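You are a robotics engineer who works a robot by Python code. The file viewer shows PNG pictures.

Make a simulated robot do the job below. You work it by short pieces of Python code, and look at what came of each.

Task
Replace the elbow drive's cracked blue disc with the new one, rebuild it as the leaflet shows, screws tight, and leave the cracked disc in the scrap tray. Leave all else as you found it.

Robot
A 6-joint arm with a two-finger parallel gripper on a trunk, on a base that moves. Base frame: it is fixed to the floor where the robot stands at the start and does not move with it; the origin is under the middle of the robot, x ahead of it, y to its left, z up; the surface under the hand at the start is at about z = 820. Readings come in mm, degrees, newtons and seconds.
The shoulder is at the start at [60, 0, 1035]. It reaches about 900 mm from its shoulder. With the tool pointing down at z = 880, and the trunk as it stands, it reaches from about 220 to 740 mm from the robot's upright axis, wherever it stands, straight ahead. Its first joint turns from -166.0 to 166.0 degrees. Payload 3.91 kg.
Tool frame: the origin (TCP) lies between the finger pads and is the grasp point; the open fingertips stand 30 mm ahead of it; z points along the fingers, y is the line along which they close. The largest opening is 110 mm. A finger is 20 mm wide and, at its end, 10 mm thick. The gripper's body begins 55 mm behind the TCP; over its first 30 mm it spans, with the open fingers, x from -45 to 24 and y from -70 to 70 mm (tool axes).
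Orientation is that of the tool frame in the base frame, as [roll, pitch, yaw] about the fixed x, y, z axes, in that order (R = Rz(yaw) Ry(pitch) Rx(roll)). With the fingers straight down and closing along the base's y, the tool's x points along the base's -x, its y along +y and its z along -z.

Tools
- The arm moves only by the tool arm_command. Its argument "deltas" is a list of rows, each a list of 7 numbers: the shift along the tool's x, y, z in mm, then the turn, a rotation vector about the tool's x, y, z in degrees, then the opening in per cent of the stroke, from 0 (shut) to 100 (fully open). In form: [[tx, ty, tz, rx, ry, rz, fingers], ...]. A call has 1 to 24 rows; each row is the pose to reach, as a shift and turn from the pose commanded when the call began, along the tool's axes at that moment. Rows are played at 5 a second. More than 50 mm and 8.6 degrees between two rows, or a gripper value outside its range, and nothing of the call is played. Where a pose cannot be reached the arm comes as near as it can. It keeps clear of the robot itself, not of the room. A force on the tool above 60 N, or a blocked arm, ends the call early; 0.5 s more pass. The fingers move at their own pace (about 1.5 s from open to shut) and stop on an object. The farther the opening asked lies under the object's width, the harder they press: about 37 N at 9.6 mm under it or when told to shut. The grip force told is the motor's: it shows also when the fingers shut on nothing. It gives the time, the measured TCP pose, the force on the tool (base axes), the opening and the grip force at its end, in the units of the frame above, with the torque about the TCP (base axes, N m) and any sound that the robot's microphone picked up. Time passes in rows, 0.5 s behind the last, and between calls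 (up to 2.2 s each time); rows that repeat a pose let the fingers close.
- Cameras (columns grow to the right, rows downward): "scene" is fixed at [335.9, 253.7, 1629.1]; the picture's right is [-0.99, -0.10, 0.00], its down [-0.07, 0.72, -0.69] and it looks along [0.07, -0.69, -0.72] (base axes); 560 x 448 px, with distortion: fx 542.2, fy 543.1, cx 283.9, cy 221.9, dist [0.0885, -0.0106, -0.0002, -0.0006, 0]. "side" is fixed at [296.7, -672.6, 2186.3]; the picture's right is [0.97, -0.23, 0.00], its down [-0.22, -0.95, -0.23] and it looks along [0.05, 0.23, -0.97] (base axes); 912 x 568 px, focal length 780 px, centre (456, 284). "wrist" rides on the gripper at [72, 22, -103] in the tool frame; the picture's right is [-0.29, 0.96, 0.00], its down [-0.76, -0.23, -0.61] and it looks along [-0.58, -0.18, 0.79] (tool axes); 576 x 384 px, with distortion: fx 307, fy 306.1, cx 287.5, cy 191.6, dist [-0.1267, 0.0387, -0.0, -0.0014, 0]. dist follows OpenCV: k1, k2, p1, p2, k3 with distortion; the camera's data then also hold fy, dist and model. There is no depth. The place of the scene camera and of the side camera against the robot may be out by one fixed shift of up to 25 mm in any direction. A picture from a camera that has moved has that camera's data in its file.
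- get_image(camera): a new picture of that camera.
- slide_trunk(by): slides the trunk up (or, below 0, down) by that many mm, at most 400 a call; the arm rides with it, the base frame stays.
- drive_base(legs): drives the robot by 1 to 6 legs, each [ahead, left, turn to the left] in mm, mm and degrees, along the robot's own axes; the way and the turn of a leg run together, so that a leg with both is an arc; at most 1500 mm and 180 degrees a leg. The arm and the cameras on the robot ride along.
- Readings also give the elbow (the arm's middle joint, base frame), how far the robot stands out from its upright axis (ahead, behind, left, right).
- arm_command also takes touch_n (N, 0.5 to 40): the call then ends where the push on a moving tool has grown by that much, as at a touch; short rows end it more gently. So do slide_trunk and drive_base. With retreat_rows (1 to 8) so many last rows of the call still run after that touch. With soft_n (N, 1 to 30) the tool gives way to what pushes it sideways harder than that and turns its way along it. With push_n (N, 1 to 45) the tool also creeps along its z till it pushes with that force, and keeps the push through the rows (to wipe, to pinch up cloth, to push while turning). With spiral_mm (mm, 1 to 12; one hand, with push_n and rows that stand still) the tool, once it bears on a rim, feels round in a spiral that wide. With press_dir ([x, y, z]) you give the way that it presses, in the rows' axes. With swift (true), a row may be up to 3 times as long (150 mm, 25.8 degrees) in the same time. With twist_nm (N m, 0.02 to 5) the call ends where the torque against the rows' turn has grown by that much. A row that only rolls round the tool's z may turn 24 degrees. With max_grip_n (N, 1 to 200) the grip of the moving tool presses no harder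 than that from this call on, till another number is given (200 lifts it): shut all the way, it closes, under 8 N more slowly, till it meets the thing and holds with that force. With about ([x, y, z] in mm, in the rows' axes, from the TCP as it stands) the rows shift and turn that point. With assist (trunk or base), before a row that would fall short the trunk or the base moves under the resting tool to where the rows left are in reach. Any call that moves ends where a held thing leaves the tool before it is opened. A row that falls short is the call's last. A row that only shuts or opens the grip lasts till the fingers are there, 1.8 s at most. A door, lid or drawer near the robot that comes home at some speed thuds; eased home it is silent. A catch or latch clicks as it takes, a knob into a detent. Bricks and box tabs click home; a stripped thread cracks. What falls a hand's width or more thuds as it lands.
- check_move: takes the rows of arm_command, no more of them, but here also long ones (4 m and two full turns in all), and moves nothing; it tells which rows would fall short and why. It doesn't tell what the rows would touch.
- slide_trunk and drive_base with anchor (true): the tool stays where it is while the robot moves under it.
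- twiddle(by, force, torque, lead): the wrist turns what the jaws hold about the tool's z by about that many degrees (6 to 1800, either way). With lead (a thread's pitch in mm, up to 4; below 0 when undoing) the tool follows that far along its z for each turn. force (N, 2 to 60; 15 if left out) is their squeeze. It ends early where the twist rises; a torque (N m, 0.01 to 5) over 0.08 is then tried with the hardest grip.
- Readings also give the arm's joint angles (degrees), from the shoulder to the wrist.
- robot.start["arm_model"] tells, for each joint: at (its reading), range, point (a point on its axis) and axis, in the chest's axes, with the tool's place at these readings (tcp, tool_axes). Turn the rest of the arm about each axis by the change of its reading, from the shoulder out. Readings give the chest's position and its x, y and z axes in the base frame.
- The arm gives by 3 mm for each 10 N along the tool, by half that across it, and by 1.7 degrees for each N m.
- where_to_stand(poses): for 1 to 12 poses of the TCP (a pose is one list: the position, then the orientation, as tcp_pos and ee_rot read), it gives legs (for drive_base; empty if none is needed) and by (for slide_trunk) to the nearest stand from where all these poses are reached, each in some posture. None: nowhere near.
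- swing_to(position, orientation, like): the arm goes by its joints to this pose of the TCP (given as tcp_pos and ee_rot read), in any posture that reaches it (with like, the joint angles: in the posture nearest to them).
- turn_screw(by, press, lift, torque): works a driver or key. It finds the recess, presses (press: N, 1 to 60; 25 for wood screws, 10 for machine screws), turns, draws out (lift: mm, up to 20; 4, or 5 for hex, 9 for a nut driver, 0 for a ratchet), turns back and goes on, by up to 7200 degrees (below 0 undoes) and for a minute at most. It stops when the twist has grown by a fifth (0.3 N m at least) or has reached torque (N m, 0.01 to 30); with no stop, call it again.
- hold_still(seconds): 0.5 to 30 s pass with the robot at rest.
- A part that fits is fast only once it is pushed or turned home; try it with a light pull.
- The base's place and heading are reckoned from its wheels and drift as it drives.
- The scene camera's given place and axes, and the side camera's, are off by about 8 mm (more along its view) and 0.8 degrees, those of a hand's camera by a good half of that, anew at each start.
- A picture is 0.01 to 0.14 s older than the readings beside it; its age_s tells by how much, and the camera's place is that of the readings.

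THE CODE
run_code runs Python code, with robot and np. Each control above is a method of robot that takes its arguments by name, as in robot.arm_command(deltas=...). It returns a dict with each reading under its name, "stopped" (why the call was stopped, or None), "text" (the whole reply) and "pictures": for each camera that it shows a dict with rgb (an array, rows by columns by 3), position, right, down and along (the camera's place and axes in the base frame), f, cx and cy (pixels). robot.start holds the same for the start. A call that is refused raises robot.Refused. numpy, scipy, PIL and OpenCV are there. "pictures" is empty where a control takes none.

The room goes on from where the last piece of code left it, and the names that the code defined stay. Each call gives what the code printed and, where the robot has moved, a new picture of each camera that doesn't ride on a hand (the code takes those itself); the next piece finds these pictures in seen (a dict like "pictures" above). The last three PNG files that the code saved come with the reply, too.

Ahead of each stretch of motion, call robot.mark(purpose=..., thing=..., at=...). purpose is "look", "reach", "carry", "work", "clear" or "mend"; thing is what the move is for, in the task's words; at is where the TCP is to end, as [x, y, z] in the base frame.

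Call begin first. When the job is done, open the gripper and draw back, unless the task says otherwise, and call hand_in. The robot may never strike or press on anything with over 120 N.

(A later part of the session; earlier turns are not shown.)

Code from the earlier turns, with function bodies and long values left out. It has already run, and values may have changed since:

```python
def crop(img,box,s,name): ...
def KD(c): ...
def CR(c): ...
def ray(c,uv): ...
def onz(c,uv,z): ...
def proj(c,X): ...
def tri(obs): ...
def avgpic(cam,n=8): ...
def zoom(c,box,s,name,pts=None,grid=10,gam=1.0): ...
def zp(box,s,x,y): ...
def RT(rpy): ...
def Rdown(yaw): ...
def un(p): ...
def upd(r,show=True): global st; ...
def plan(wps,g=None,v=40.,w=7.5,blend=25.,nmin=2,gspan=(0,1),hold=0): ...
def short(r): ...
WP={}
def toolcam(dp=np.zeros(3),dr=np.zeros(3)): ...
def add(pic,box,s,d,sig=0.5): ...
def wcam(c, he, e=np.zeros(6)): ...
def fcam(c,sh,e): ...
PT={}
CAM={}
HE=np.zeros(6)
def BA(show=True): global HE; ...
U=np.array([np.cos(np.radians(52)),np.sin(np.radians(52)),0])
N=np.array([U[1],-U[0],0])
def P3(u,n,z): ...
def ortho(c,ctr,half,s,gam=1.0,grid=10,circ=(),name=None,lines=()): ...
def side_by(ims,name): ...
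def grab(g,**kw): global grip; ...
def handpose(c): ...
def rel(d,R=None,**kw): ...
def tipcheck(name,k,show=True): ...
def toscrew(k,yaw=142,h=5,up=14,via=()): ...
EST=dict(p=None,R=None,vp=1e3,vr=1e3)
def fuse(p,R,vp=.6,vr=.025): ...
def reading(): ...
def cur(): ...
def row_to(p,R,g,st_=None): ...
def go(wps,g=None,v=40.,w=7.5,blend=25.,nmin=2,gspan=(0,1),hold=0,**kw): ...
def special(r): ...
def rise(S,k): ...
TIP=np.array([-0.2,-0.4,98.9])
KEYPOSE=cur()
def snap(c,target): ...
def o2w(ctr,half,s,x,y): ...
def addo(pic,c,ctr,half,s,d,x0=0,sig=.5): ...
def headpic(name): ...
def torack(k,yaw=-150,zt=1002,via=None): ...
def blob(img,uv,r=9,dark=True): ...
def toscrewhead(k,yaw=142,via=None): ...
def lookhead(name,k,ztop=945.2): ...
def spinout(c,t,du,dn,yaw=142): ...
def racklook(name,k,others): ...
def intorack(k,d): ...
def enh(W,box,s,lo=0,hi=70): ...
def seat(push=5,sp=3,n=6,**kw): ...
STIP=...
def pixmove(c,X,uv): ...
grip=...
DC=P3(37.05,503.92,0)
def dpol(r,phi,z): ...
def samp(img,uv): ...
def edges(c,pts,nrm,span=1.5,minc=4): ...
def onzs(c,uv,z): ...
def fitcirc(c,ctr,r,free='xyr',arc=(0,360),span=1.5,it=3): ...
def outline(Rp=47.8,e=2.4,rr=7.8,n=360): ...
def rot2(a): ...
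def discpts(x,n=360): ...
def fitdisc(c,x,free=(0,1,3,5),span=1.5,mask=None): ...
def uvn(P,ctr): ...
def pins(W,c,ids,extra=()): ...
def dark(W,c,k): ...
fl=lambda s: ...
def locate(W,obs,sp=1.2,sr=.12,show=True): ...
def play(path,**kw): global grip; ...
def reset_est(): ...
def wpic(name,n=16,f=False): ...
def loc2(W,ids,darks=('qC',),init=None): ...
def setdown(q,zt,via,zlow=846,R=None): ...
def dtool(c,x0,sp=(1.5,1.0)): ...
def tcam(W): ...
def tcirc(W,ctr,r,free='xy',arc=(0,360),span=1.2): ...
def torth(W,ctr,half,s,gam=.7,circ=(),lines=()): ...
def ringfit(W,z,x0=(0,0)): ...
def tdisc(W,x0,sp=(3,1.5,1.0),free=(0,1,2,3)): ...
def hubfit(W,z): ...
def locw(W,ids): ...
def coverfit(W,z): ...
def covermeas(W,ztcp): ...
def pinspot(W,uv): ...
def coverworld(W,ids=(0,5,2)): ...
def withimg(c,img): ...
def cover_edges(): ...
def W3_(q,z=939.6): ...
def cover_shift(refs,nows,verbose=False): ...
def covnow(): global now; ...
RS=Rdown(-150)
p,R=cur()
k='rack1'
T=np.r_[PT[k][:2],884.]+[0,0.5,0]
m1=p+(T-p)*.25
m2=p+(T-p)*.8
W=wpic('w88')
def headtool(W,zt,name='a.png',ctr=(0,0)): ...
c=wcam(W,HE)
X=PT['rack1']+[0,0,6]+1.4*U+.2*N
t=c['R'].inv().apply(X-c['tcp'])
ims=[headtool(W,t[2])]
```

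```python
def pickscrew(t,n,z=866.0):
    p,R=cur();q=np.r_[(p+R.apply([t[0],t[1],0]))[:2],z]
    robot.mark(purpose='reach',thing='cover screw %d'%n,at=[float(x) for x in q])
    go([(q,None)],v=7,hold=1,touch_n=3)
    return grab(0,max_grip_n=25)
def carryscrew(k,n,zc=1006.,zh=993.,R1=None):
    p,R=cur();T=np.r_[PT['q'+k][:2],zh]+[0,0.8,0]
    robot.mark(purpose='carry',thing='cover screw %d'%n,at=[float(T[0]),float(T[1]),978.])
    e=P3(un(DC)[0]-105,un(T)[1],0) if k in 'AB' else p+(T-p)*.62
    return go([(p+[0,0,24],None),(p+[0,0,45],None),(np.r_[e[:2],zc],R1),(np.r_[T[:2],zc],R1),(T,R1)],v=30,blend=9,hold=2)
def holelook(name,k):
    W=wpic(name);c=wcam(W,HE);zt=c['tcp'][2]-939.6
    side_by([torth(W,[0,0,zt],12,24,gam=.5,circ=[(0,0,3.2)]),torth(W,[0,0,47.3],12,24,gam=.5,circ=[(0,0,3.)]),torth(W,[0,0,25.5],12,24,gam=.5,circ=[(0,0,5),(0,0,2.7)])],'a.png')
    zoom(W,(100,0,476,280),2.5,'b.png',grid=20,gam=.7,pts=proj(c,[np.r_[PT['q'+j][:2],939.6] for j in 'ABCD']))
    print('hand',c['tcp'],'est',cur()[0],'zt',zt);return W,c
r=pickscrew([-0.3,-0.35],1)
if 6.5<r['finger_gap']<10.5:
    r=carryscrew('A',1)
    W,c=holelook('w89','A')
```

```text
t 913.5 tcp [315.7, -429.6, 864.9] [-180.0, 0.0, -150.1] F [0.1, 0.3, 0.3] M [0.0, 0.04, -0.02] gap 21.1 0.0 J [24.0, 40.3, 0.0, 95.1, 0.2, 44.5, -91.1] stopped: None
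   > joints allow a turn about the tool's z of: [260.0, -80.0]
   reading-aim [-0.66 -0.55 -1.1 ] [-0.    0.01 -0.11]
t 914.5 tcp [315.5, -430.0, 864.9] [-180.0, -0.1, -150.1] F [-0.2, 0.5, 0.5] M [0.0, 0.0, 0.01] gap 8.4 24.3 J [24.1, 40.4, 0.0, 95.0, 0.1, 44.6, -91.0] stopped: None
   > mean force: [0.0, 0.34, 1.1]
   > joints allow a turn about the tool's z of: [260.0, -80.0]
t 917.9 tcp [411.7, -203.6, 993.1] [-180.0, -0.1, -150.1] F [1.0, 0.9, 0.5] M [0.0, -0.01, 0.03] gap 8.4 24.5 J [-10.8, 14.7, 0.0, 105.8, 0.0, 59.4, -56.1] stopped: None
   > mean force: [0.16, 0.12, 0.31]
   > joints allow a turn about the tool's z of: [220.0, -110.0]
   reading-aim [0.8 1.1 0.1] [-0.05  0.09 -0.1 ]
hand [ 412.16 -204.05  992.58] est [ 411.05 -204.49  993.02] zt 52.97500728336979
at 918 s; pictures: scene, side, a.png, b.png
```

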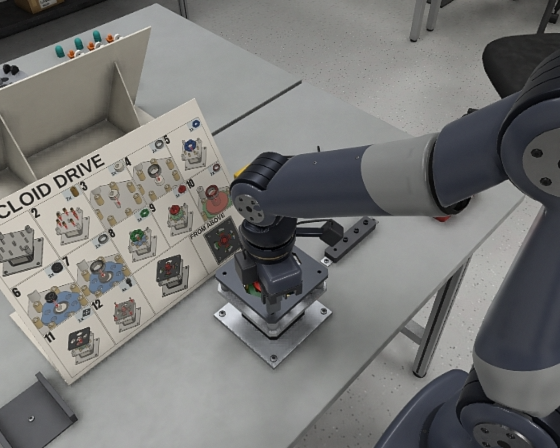

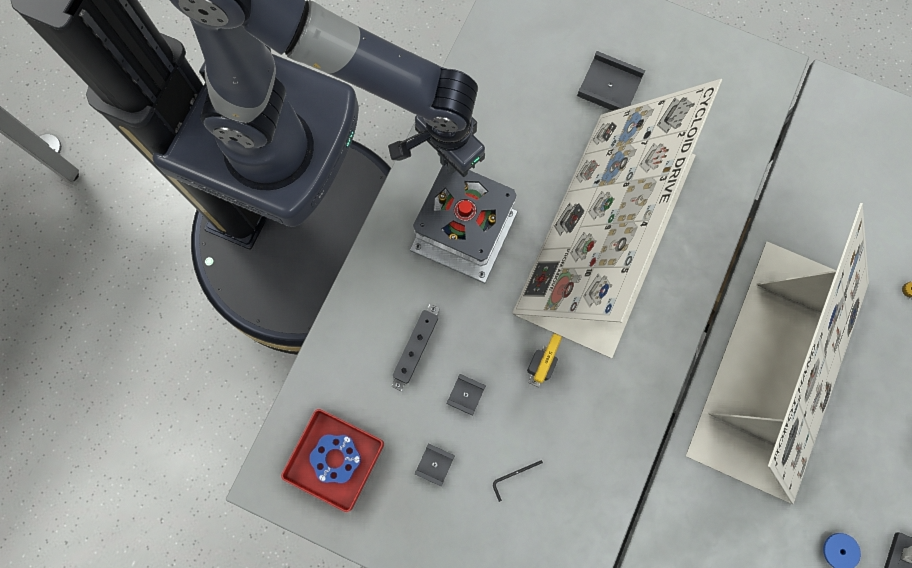

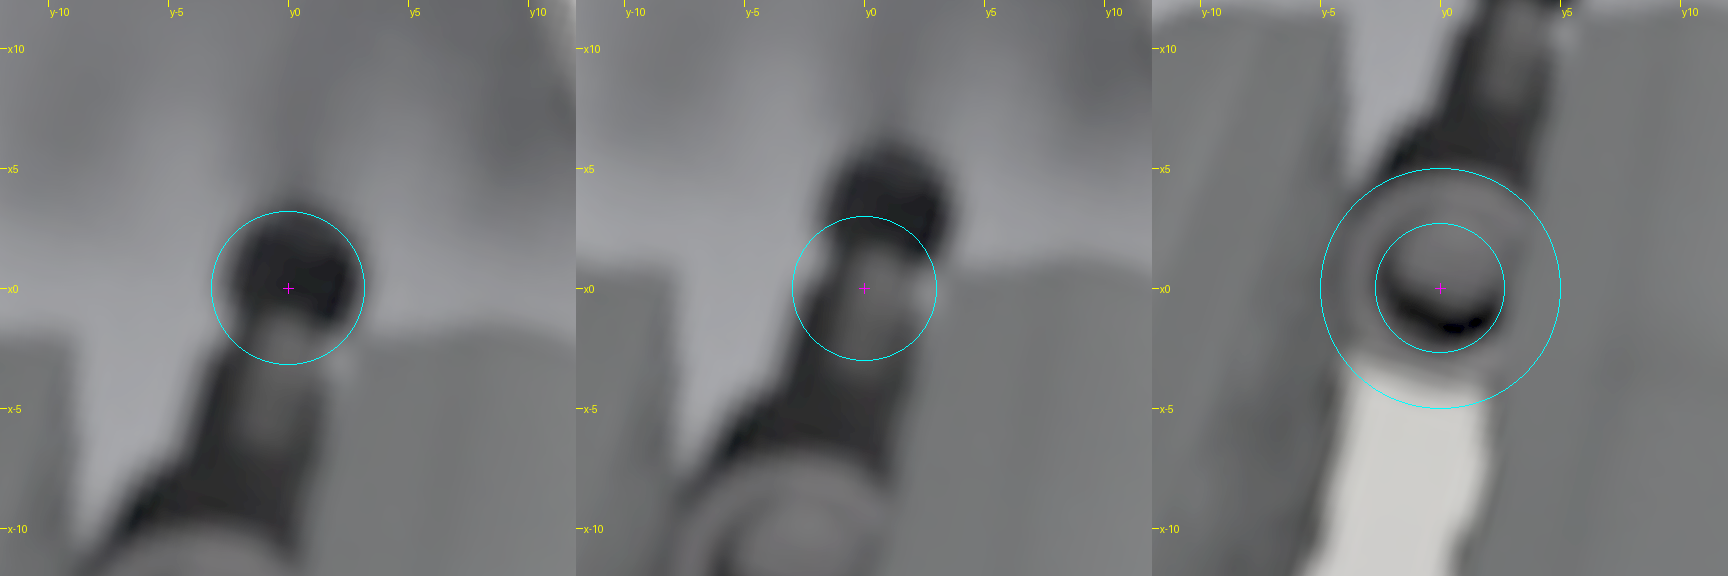

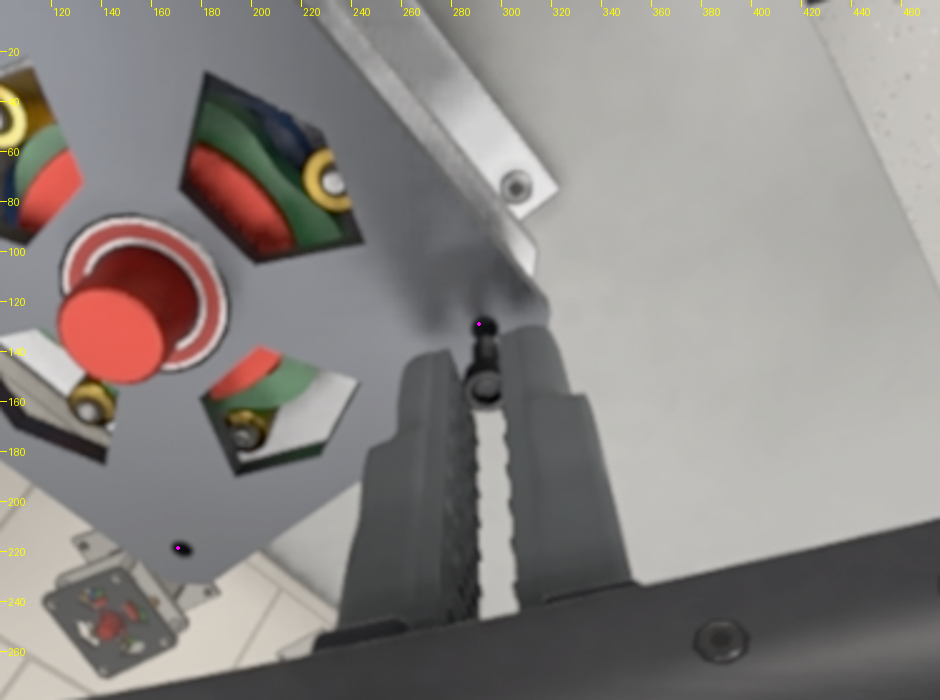

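```python
p,R=cur()
q=p+R.apply([0.4,0.3,0])
r=go([(np.r_[q[:2],989],None),(np.r_[q[:2],975.5],None)],v=2.5,blend=1,hold=1,touch_n=3)
W,c=holelook('w90','A')
x=covnow()
```

```text
t 920.2 tcp [411.3, -203.9, 976.4] [-179.9, 0.0, -150.1] F [2.0, -0.2, 1.8] M [0.0, -0.03, -0.01] gap 8.3 23.6 J [-10.6, 16.1, 0.0, 107.3, 0.1, 56.5, -56.4] stopped: stopped in row 9: the force on the tool changed by as much as was asked; the commanded pose now lies on the row's line, as far along as the tool got
   > joints allow a turn about the tool's z of: [220.0, -110.0]
   > stopped in row 9: the force on the tool changed by as much as was asked; the commanded pose now lies on the row's line, as far along as the tool got
hand [ 410.74 -204.91  977.26] est [ 410.55 -204.43  976.42] zt 37.6554894973757
scene 20 du,dn,deg(u->n) [-0.13 -0.13  0.31] mad 0.04
side 45 du,dn,deg(u->n) [-0.08 -0.07  0.3 ] mad 0.09
both 65 du,dn,deg(u->n) [-0.1  -0.09  0.3 ] mad 0.07
at 920 s; pictures: scene, side, a.png, b.png
```

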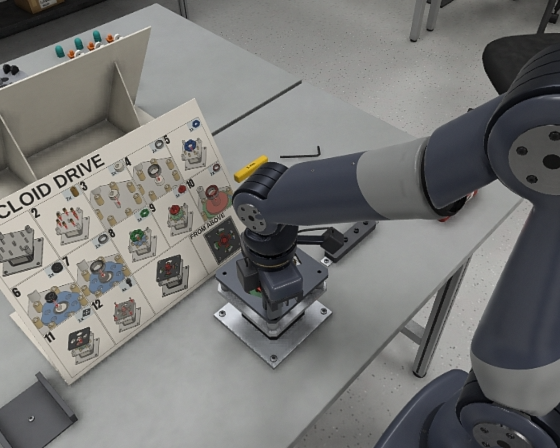

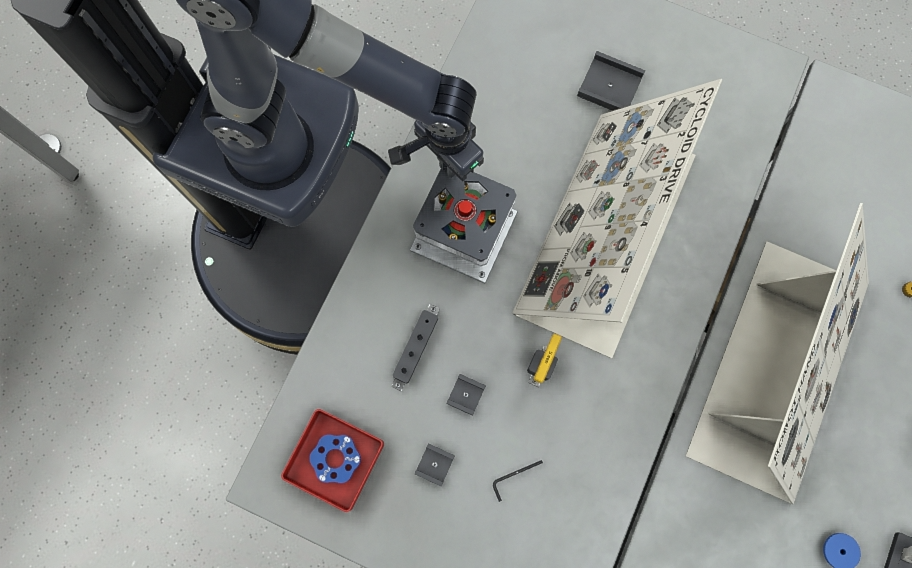

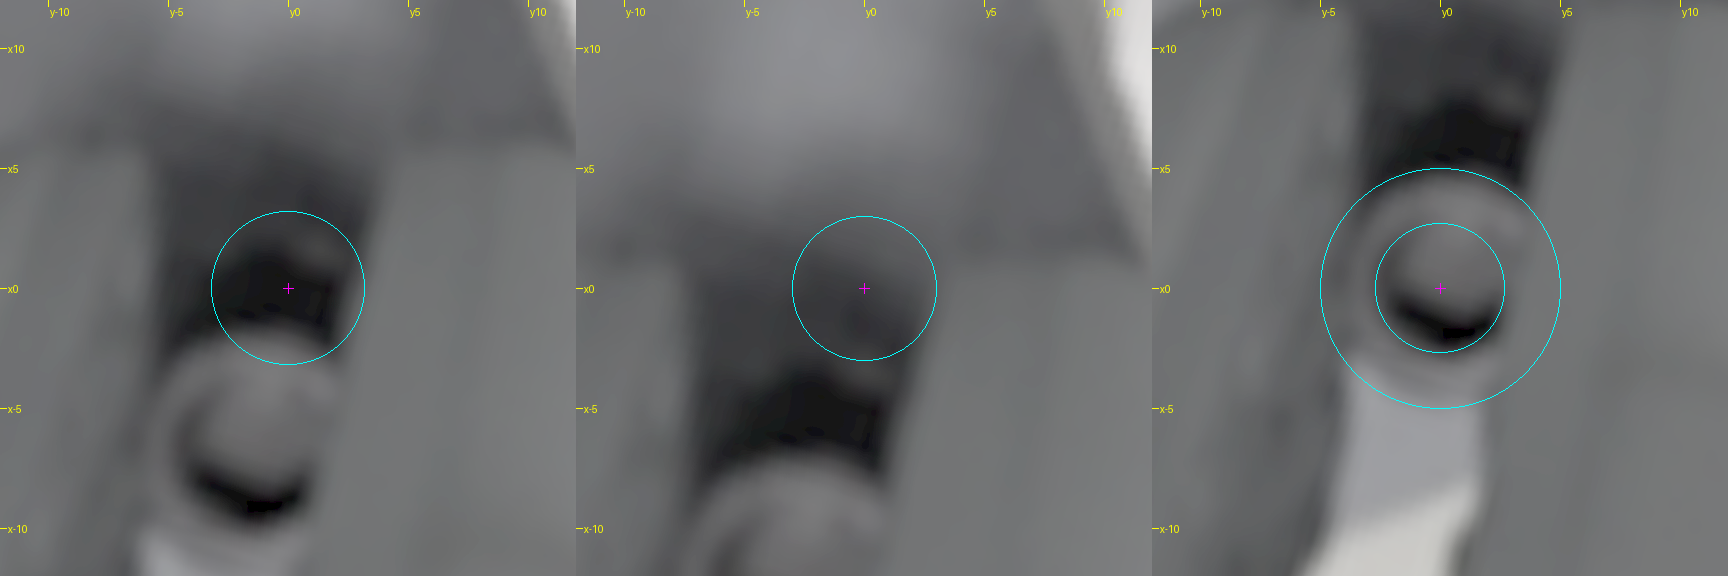

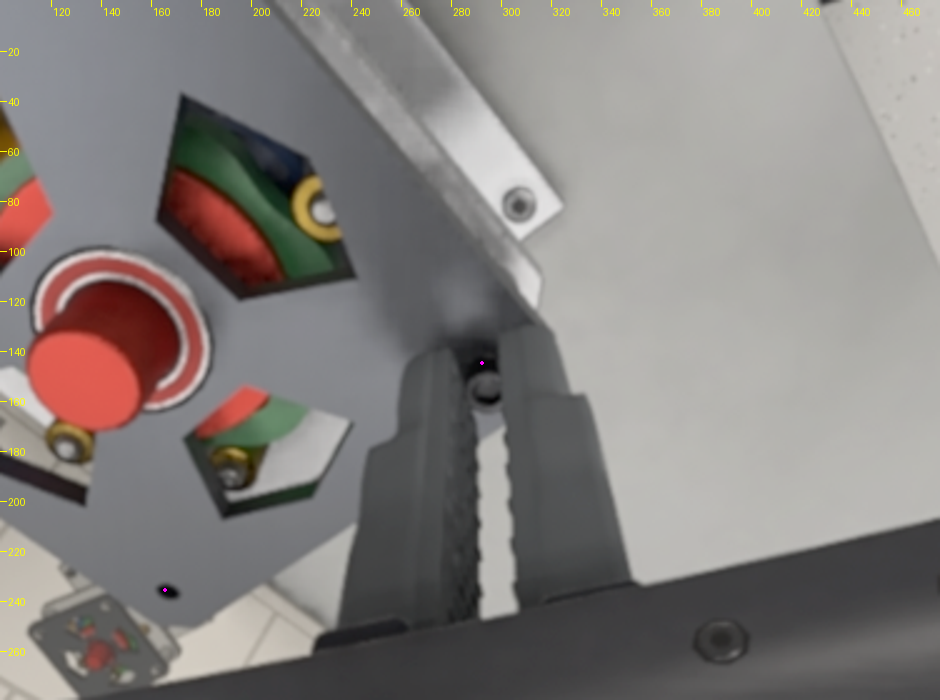

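```python
p,R=cur()
robot.mark(purpose='work',thing='cover screw 1',at=[float(p[0]),float(p[1]),973.])
r=special(robot.twiddle(by=1440,force=15,lead=1.0))
print(r['text'])
c=headpic('w91')
x=covnow()
```

```text
t 984.1 tcp [410.2, -204.6, 974.1] [-180.0, 0.1, 8.5] F [-0.9, -0.3, -0.1] M [0.0, -0.02, 0.0] gap 15.7 0.1 J [-10.6, 16.6, 0.0, 107.5, 0.1, 56.0, 144.9] stopped: None
   > mean force: [0.1, -0.14, -0.34]
   > fingers rolled: 1280.0
   > strokes: 8
t: 984.1
tcp_pos: [410.2, -204.6, 974.1]
ee_rot: [-180.0, 0.1, 8.5]
force: [-0.9, -0.3, -0.1]
mean force: [0.1, -0.14, -0.34]
wrist_torque: [0.0, -0.02, 0.0]
finger_gap: 15.7
finger_force: 0.1
joint angles: [-10.6, 16.6, 0.0, 107.5, 0.1, 56.0, 144.9]
elbow: [176.5, -87.4, 1396.0]
trunk travel left (down, up): [-475.0, 115.0]
robot x, y, heading: [61.7, -15.8, -37.2]
stands out: [483.0, 296.0, 296.0, 296.0]
chest position: [60.3, -18.3, 1034.6]
chest axes: [[0.7991, -0.6012, -0.0004], [0.6012, 0.7991, -0.0006], [0.0006, 0.0002, 1.0]]
fingers rolled: 1280.0
strokes: 8
scene 22 du,dn,deg(u->n) [-0.11 -0.15  0.32] mad 0.06
side 45 du,dn,deg(u->n) [-0.06 -0.08  0.29] mad 0.08
both 67 du,dn,deg(u->n) [-0.08 -0.11  0.3 ] mad 0.08
at 984 s; pictures: scene, side, a.png
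```

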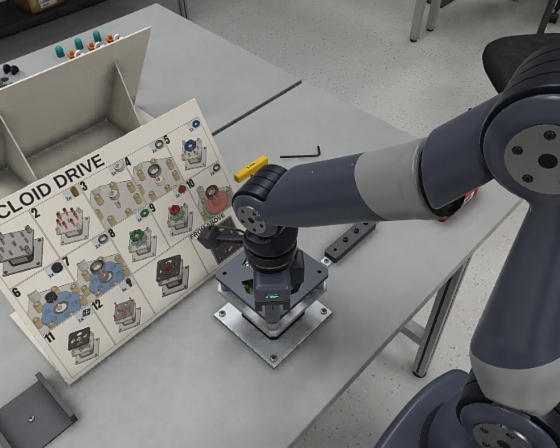

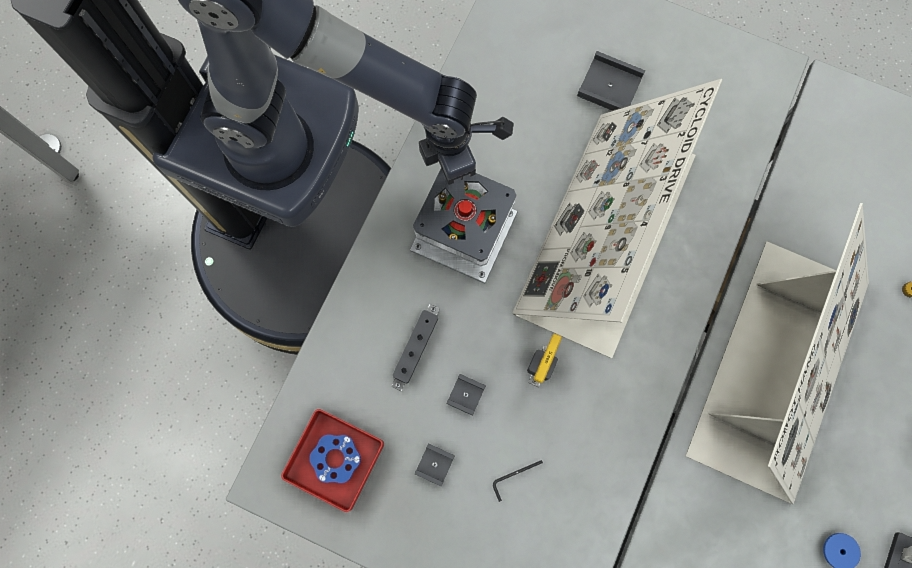

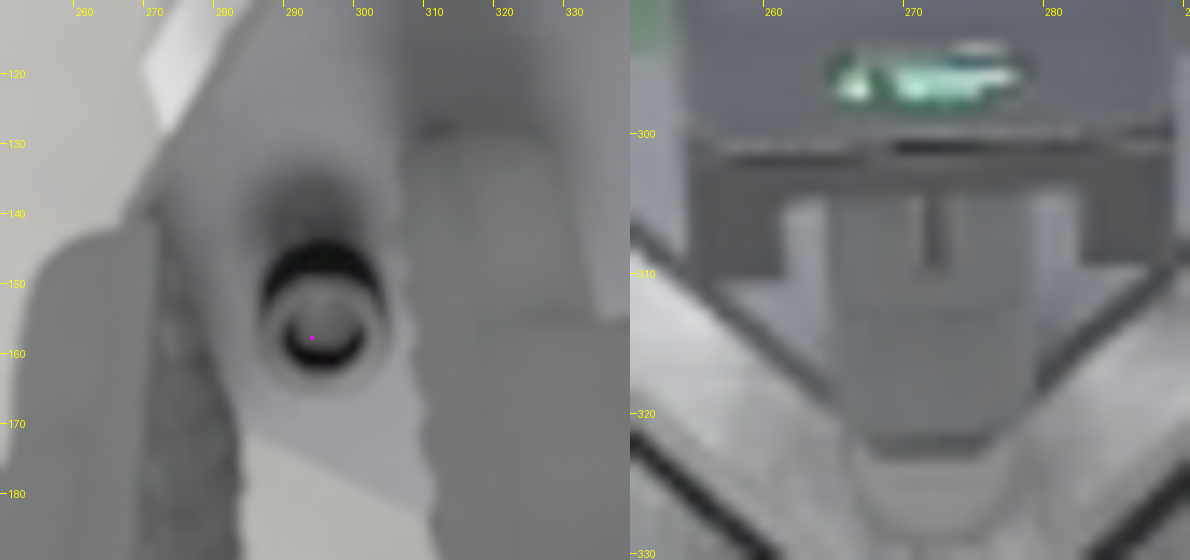

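```python
def torack(k,n,name,yaw=95,zc=1004.):
    global grip
    p,R=cur();y0=R.as_euler('xyz',degrees=True)[2];grip=14.5
    T=np.r_[PT[k][:2],884.]
    robot.mark(purpose='reach',thing='cover screw %d'%n,at=[float(T[0]),float(T[1]),866.])
    u0=un(p)[0];f=np.clip((u0-(un(DC)[0]-100))/(u0-un(T)[0]),.2,.8);m=p+(T-p)*f
    Y=lambda f:Rdown(y0+(yaw-y0)*f)
    go([(p+[0,0,14],Y(0)),(np.r_[p[:2],zc],Y(.08)),(np.r_[m[:2],zc],Y(.1+.6*f)),(np.r_[T[:2],925],Y(.92)),(np.r_[T[:2],905],Y(1)),(T,None)],g=19,gspan=(.3,1),v=32,blend=9,hold=2,max_grip_n=200)
    W=wpic(name);c=wcam(W,HE);zt=(c['tcp'][2]+cur()[0][2])/2-839.4
    t=c['R'].inv().apply(PT[k]+[0,0,6]-c['tcp']);print('by pose',t,'zt',zt)
    headtool(W,zt);return W
W=torack('rack2',2,'w92')
```

```text
t 988.8 tcp [299.1, -454.4, 881.6] [179.9, -0.4, 95.3] F [-0.3, 0.4, 0.0] M [-0.01, -0.01, -0.02] gap 20.6 0.0 J [27.8, 40.0, 0.0, 91.7, 0.4, 48.4, 19.7] stopped: None
   > mean force: [0.14, 0.3, -0.03]
   > joints allow a turn about the tool's z of: [150.0, -190.0]
   reading-aim [ 2.86  0.04 -2.4 ] [ 0.41 -0.06  0.3 ]
by pose [ 0.35 -2.06 41.91] zt 42.95015769541726
at 989 s; pictures: scene, side, a.png
```

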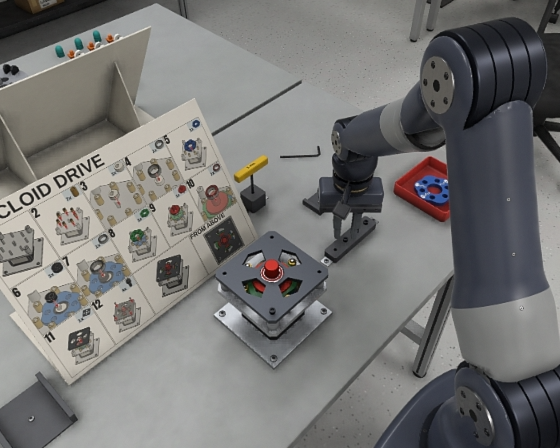

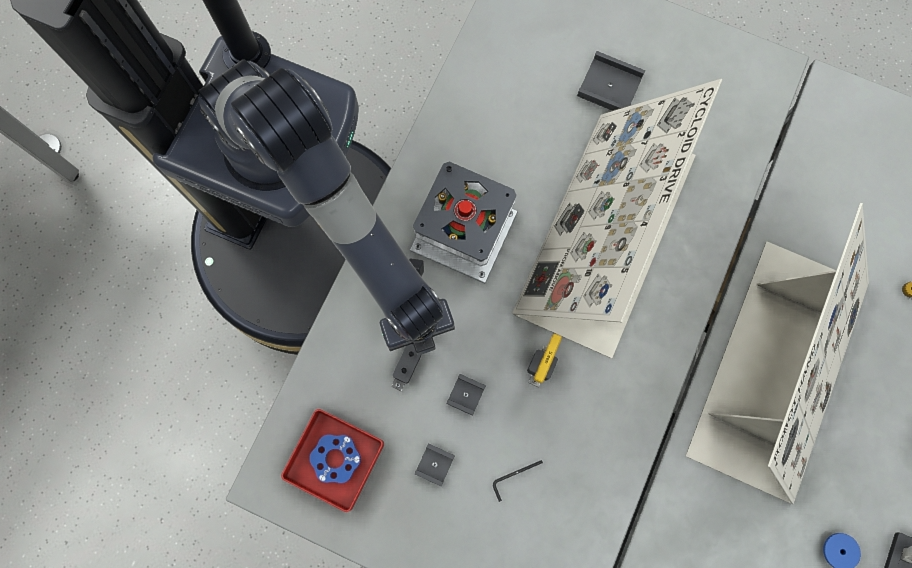

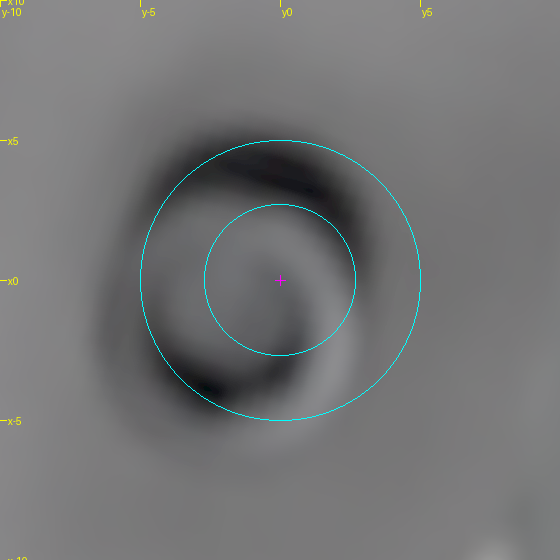

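```python
c=wcam(W,HE)
ks=['rack1','rackbolt','footD','footC']
zoom(W,(0,0,576,300),2.5,'a.png',grid=20,pts=proj(c,[PT[k] for k in ks]+[PT[k]+[0,0,6] for k in ('rack2','rack3','rack4')]),gam=.7)
print(proj(c,[PT[k] for k in ks]),c['tcp'],cur()[0],EST)
```

```text
[[ 317.88   85.53]
 [ 341.02   32.17]
 [ 299.38 -839.41]
 [ 594.59 -137.98]] [ 298.23 -454.78  881.42] [ 297.1  -454.43  883.28] {'p': array([ 297.1 , -454.43,  883.28]), 'R': Rotation.from_matrix(array([[-0.09,  1.  ,  0.  ],
                            [ 1.  ,  0.09,  0.  ],
                            [ 0.  ,  0.  , -1.  ]])), 'vp': np.float64(0.42172336738810823), 'vr': 0.012317880794701988}
at 989 s; pictures: a.png
```

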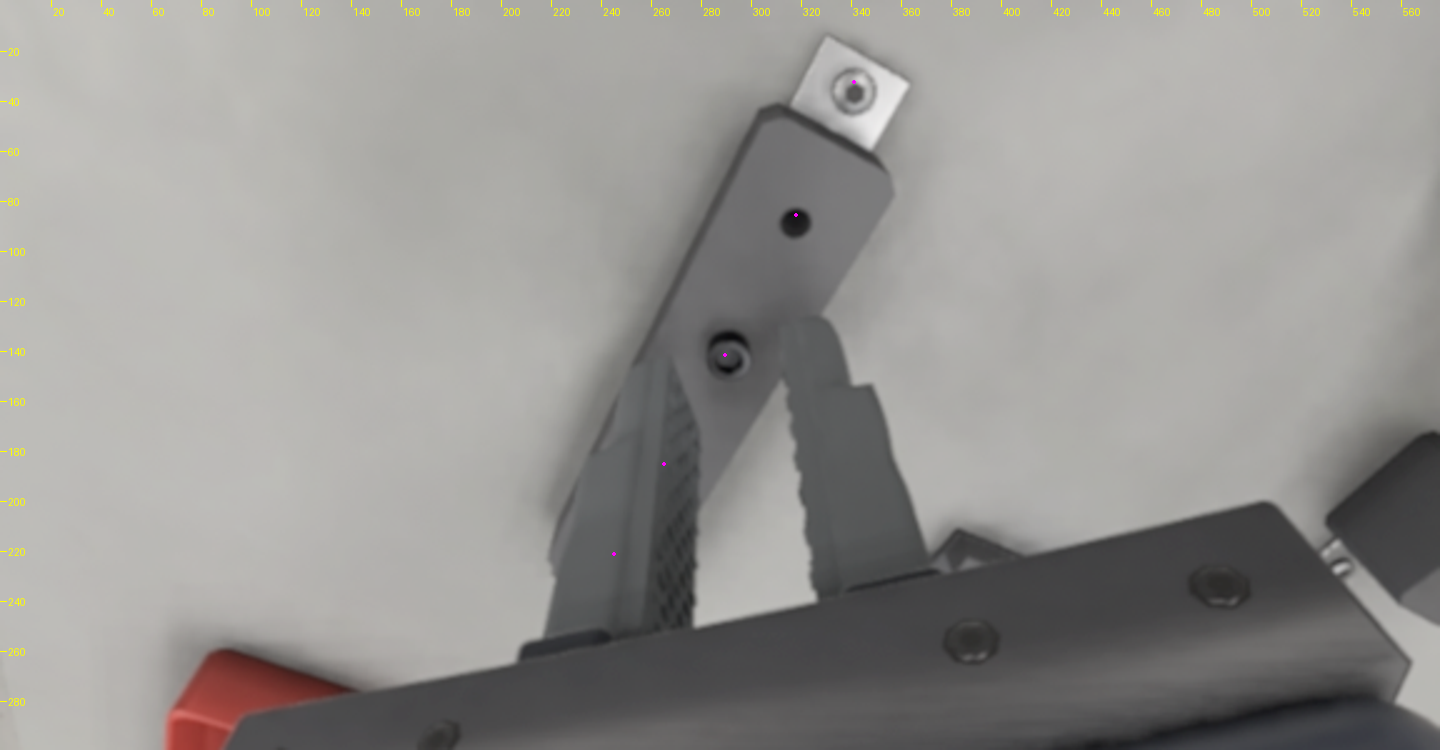

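```python
o1=blob(W['rgb'],(317.6,88.3),10);print(o1)
c=locate(W,[('rack1',o1),(PT['rack2']+[0,0,6],(290.8,142.8))],sp=2.5);print(c['tcp'],c['R'].inv().apply(PT['rack2']+[0,0,6]-c['tcp']))
c=locate(W,[('rack1',o1),('rackbolt',(341.3,36.3)),(PT['rack2']+[0,0,6],(290.8,142.8))],sp=2.5);print(c['tcp'],c['R'].inv().apply(PT['rack2']+[0,0,6]-c['tcp']))
# the same hole in the picture at rack 1, for the scale
S=avgpic('scene',24);cs=withimg(CAM['scene'],S['rgb']);p,R=cur()
s=proj(cs,p-[0,0,32])[0].astype(int)
pts=[p+R.apply([x,y,32]) for x in (-5,5) for y in (-10.3,10.3,-20,20)]
zoom(cs,(s[0]-25,s[1]-30,s[0]+25,s[1]+20),16,'a.png',gam=.6,pts=proj(cs,pts))
r=robot.get_image(camera='wrist');print(r['text'][:300])
```

```text
[317.64  88.78]
pose fix [ 0.06  2.69  3.33  0.   -0.   -0.01] res [ 0.36 -0.22 -0.4   0.22]
[ 298.29 -452.09  884.75] [-2.34 -2.37 45.23]
pose fix [-0.07  2.42  2.62  0.    0.01  0.01] res [ 0.68 -0.32 -0.31 -0.02 -0.25  0.36]
[ 298.16 -452.36  884.04] [-2.08 -2.21 44.52]
taken
at 989 s; pictures: a.png
```

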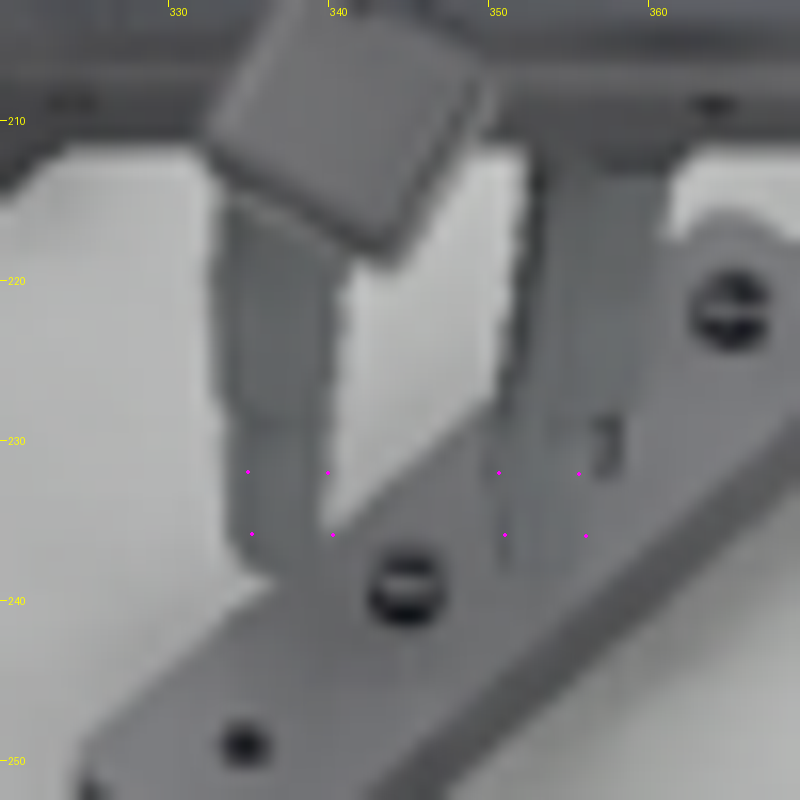

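```python
p,R=cur();q=np.r_[(p+R.apply([-1.7,-1.9,0]))[:2],866.5]
robot.mark(purpose='reach',thing='cover screw 2',at=[float(x) for x in q])
go([(np.r_[q[:2],876],None),(q,None)],v=6,blend=3,hold=1,touch_n=3)
W=wpic('w93');c=wcam(W,HE)
o1=blob(W['rgb'],blob(W['rgb'],proj(c,PT['rack1'])[0],12),11);c=locate(W,[('rack1',o1)]);print(c['tcp'],cur()[0],c['R'].inv().apply(PT['rack2']+[0,0,6]-c['tcp']))
headtool(W,26.)
```

```text
t 990.1 tcp [298.0, -456.5, 866.6] [179.9, -0.4, 95.3] F [-0.3, -0.6, -0.9] M [-0.03, -0.02, 0.01] gap 20.6 0.0 J [28.0, 42.0, 0.0, 91.6, 0.4, 46.5, 19.4] stopped: None
   > joints allow a turn about the tool's z of: [150.0, -190.0]
   reading-aim [ 2.64 -0.21  0.1 ] [ 0.32 -0.05  0.24]
pose fix [ 0.64  1.2  -0.34  0.   -0.    0.  ] res [ 0.03 -0.09]
[ 297.77 -455.59  865.69] [ 295.99 -456.34  866.52] [ 1.15 -1.52 26.18]
at 990 s; pictures: scene, side, a.png
```

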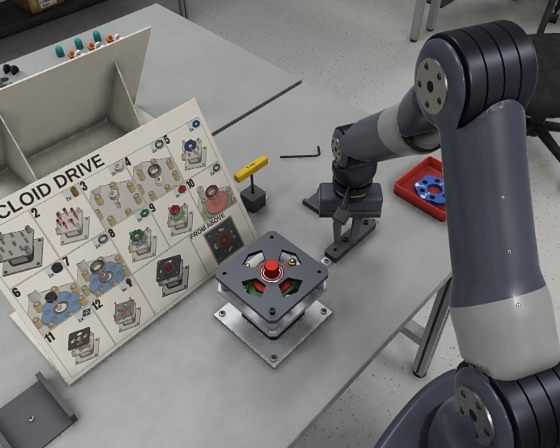

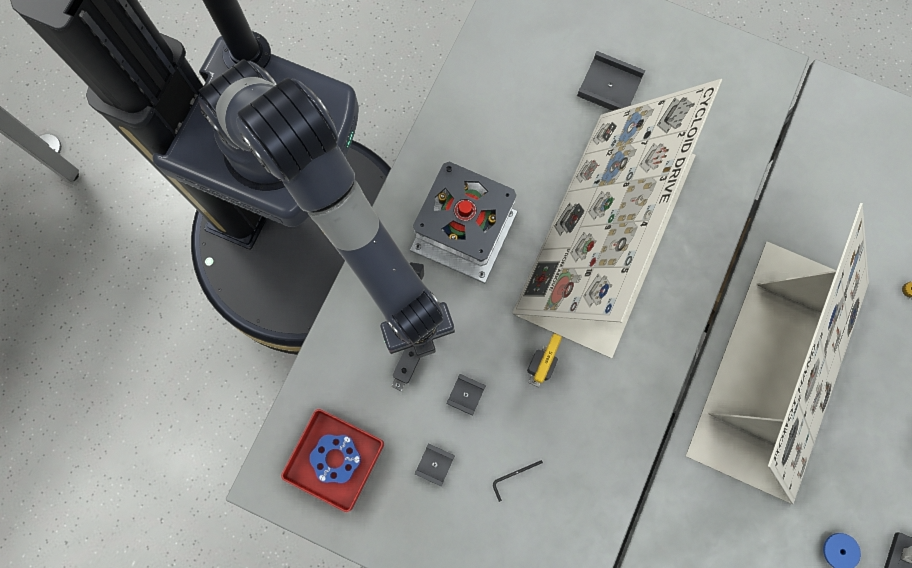

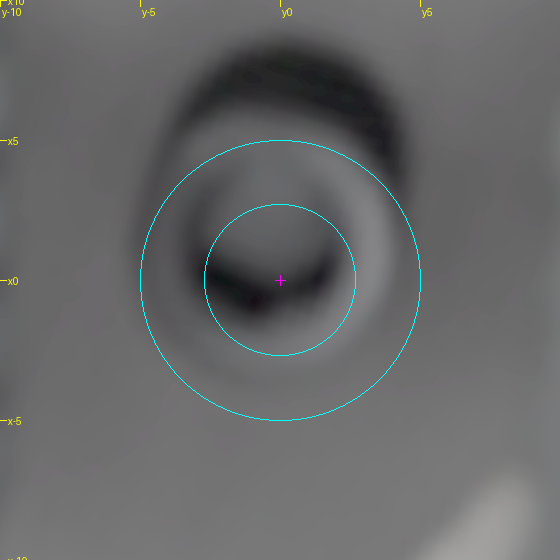

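```python
def fixgrab(t):
    global grip
    p,R=cur();q=p+R.apply([t[0],t[1],0])
    r=play([(q,R,grip),(q,R,grip)],touch_n=4)
    return grab(0,max_grip_n=25)
def carryscrew(k,n,yaw=160,zc=1006.,zh=993.,off=(0,0,0)):
    p,R=cur();y0=R.as_euler('xyz',degrees=True)[2];T=np.r_[PT['q'+k][:2],zh]+off
    Y=lambda f:Rdown(y0+(yaw-y0)*f)
    robot.mark(purpose='carry',thing='cover screw %d'%n,at=[float(T[0]),float(T[1]),977.])
    e=P3(un(DC)[0]-105,un(T)[1] if k in 'AB' else un(T)[1]*.7+un(p)[1]*.3,0)
    return go([(p+[0,0,24],None),(p+[0,0,45],Y(.05)),(np.r_[e[:2],zc],Y(.6 if k in 'AB' else .8)),(np.r_[T[:2],zc],Y(1)),(T,None)],v=30,blend=9,hold=2)
r=fixgrab([0.9,-0.6])
if 6.5<r['finger_gap']<10.5:
    r=carryscrew('C',2)
    W,c=holelook('w94','C')
```

```text
t 990.8 tcp [297.4, -456.3, 867.2] [179.9, -0.3, 95.3] F [-0.2, -0.4, 0.8] M [0.03, -0.04, 0.01] gap 20.6 0.1 J [28.1, 41.9, 0.0, 91.8, 0.4, 46.4, 19.3] stopped: None
   > joints allow a turn about the tool's z of: [150.0, -190.0]
   reading-aim [ 2.08 -0.8   0.67] [ 0.17 -0.05  0.2 ]
t 991.8 tcp [295.6, -455.9, 867.0] [179.9, 0.1, 95.3] F [0.1, -0.5, -0.6] M [0.02, 0.03, 0.03] gap 8.6 26.2 J [28.1, 41.8, 0.0, 92.0, 0.1, 46.1, 19.6] stopped: None
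   > mean force: [0.08, -0.03, -0.12]
   > joints allow a turn about the tool's z of: [150.0, -190.0]
t 994.8 tcp [428.7, -356.5, 993.4] [-179.8, 0.1, 160.1] F [0.5, -0.3, -0.8] M [-0.01, 0.01, -0.02] gap 8.6 26.7 J [6.2, 28.5, 0.0, 87.0, -0.2, 64.4, -23.0] stopped: None
   > mean force: [-0.06, 0.32, -0.49]
   > joints allow a turn about the tool's z of: [190.0, -140.0]
   reading-aim [-0.21  0.1   0.4 ] [-0.22 -0.03  0.1 ]
hand [ 428.41 -356.1   992.6 ] est [ 428.87 -356.58  993.08] zt 52.99846252341865
at 995 s; pictures: scene, side, a.png, b.png
```

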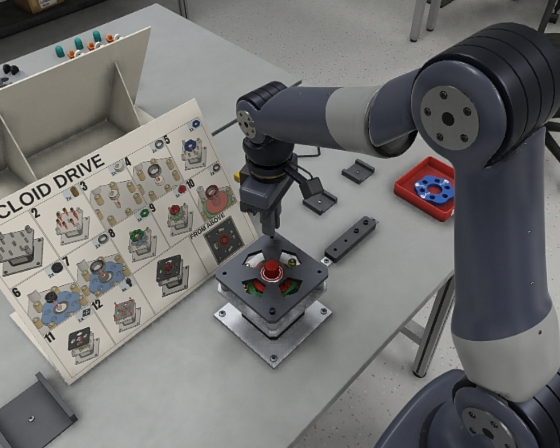

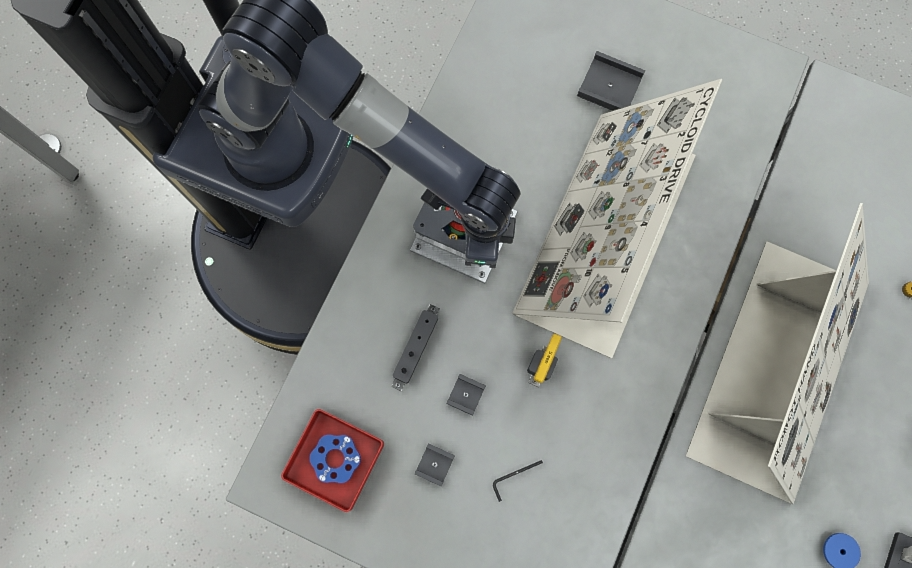

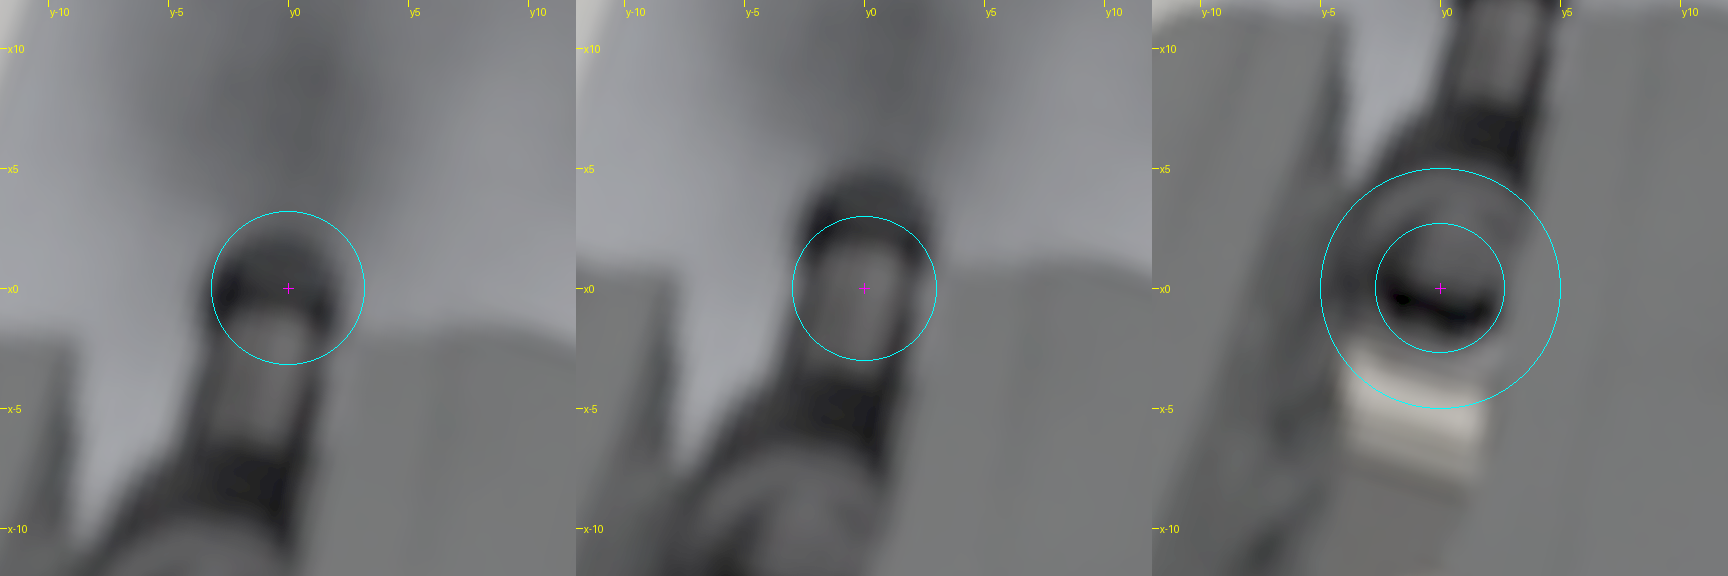

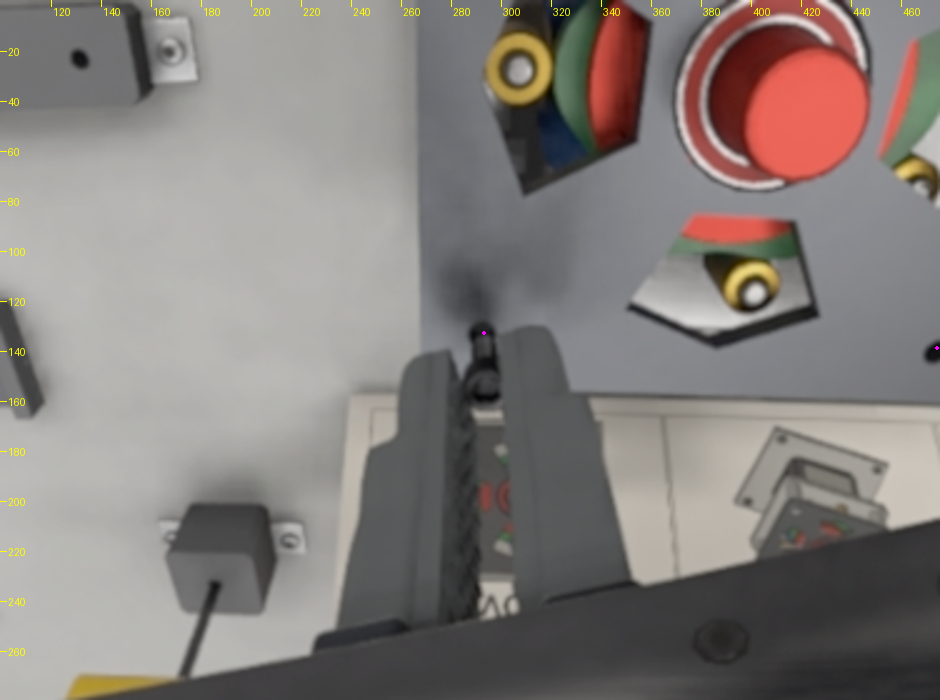

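```python
def dropscrew(d,name,k):
    p,R=cur();q=p+R.apply([d[0],d[1],0])
    r=go([(np.r_[q[:2],990],None),(np.r_[q[:2],975.5],None)],v=2.5,blend=1,hold=1,touch_n=3)
    holelook(name,k);covnow();return r
r=dropscrew([-0.8,-0.7],'w95','C')
```

```text
t 997.2 tcp [430.2, -356.8, 977.7] [-179.8, 0.2, 159.8] F [1.2, 1.1, -1.3] M [-0.01, -0.03, -0.03] gap 8.5 25.5 J [6.3, 29.8, 0.0, 87.8, -0.1, 62.2, -23.1] stopped: stopped in row 10: the force on the tool changed by as much as was asked; the commanded pose now lies on the row's line, as far along as the tool got
   > joints allow a turn about the tool's z of: [190.0, -140.0]
   > stopped in row 10: the force on the tool changed by as much as was asked; the commanded pose now lies on the row's line, as far along as the tool got
hand [ 429.49 -356.89  977.02] est [ 429.38 -357.51  977.7 ] zt 37.415014876577175
scene 36 du,dn,deg(u->n) [-0.1  -0.05  0.24] mad 0.12
side 13 du,dn,deg(u->n) [0.02 0.09 0.1 ] mad 0.05
both 49 du,dn,deg(u->n) [-0.06 -0.02  0.2 ] mad 0.12
at 997 s; pictures: scene, side, a.png, b.png
```

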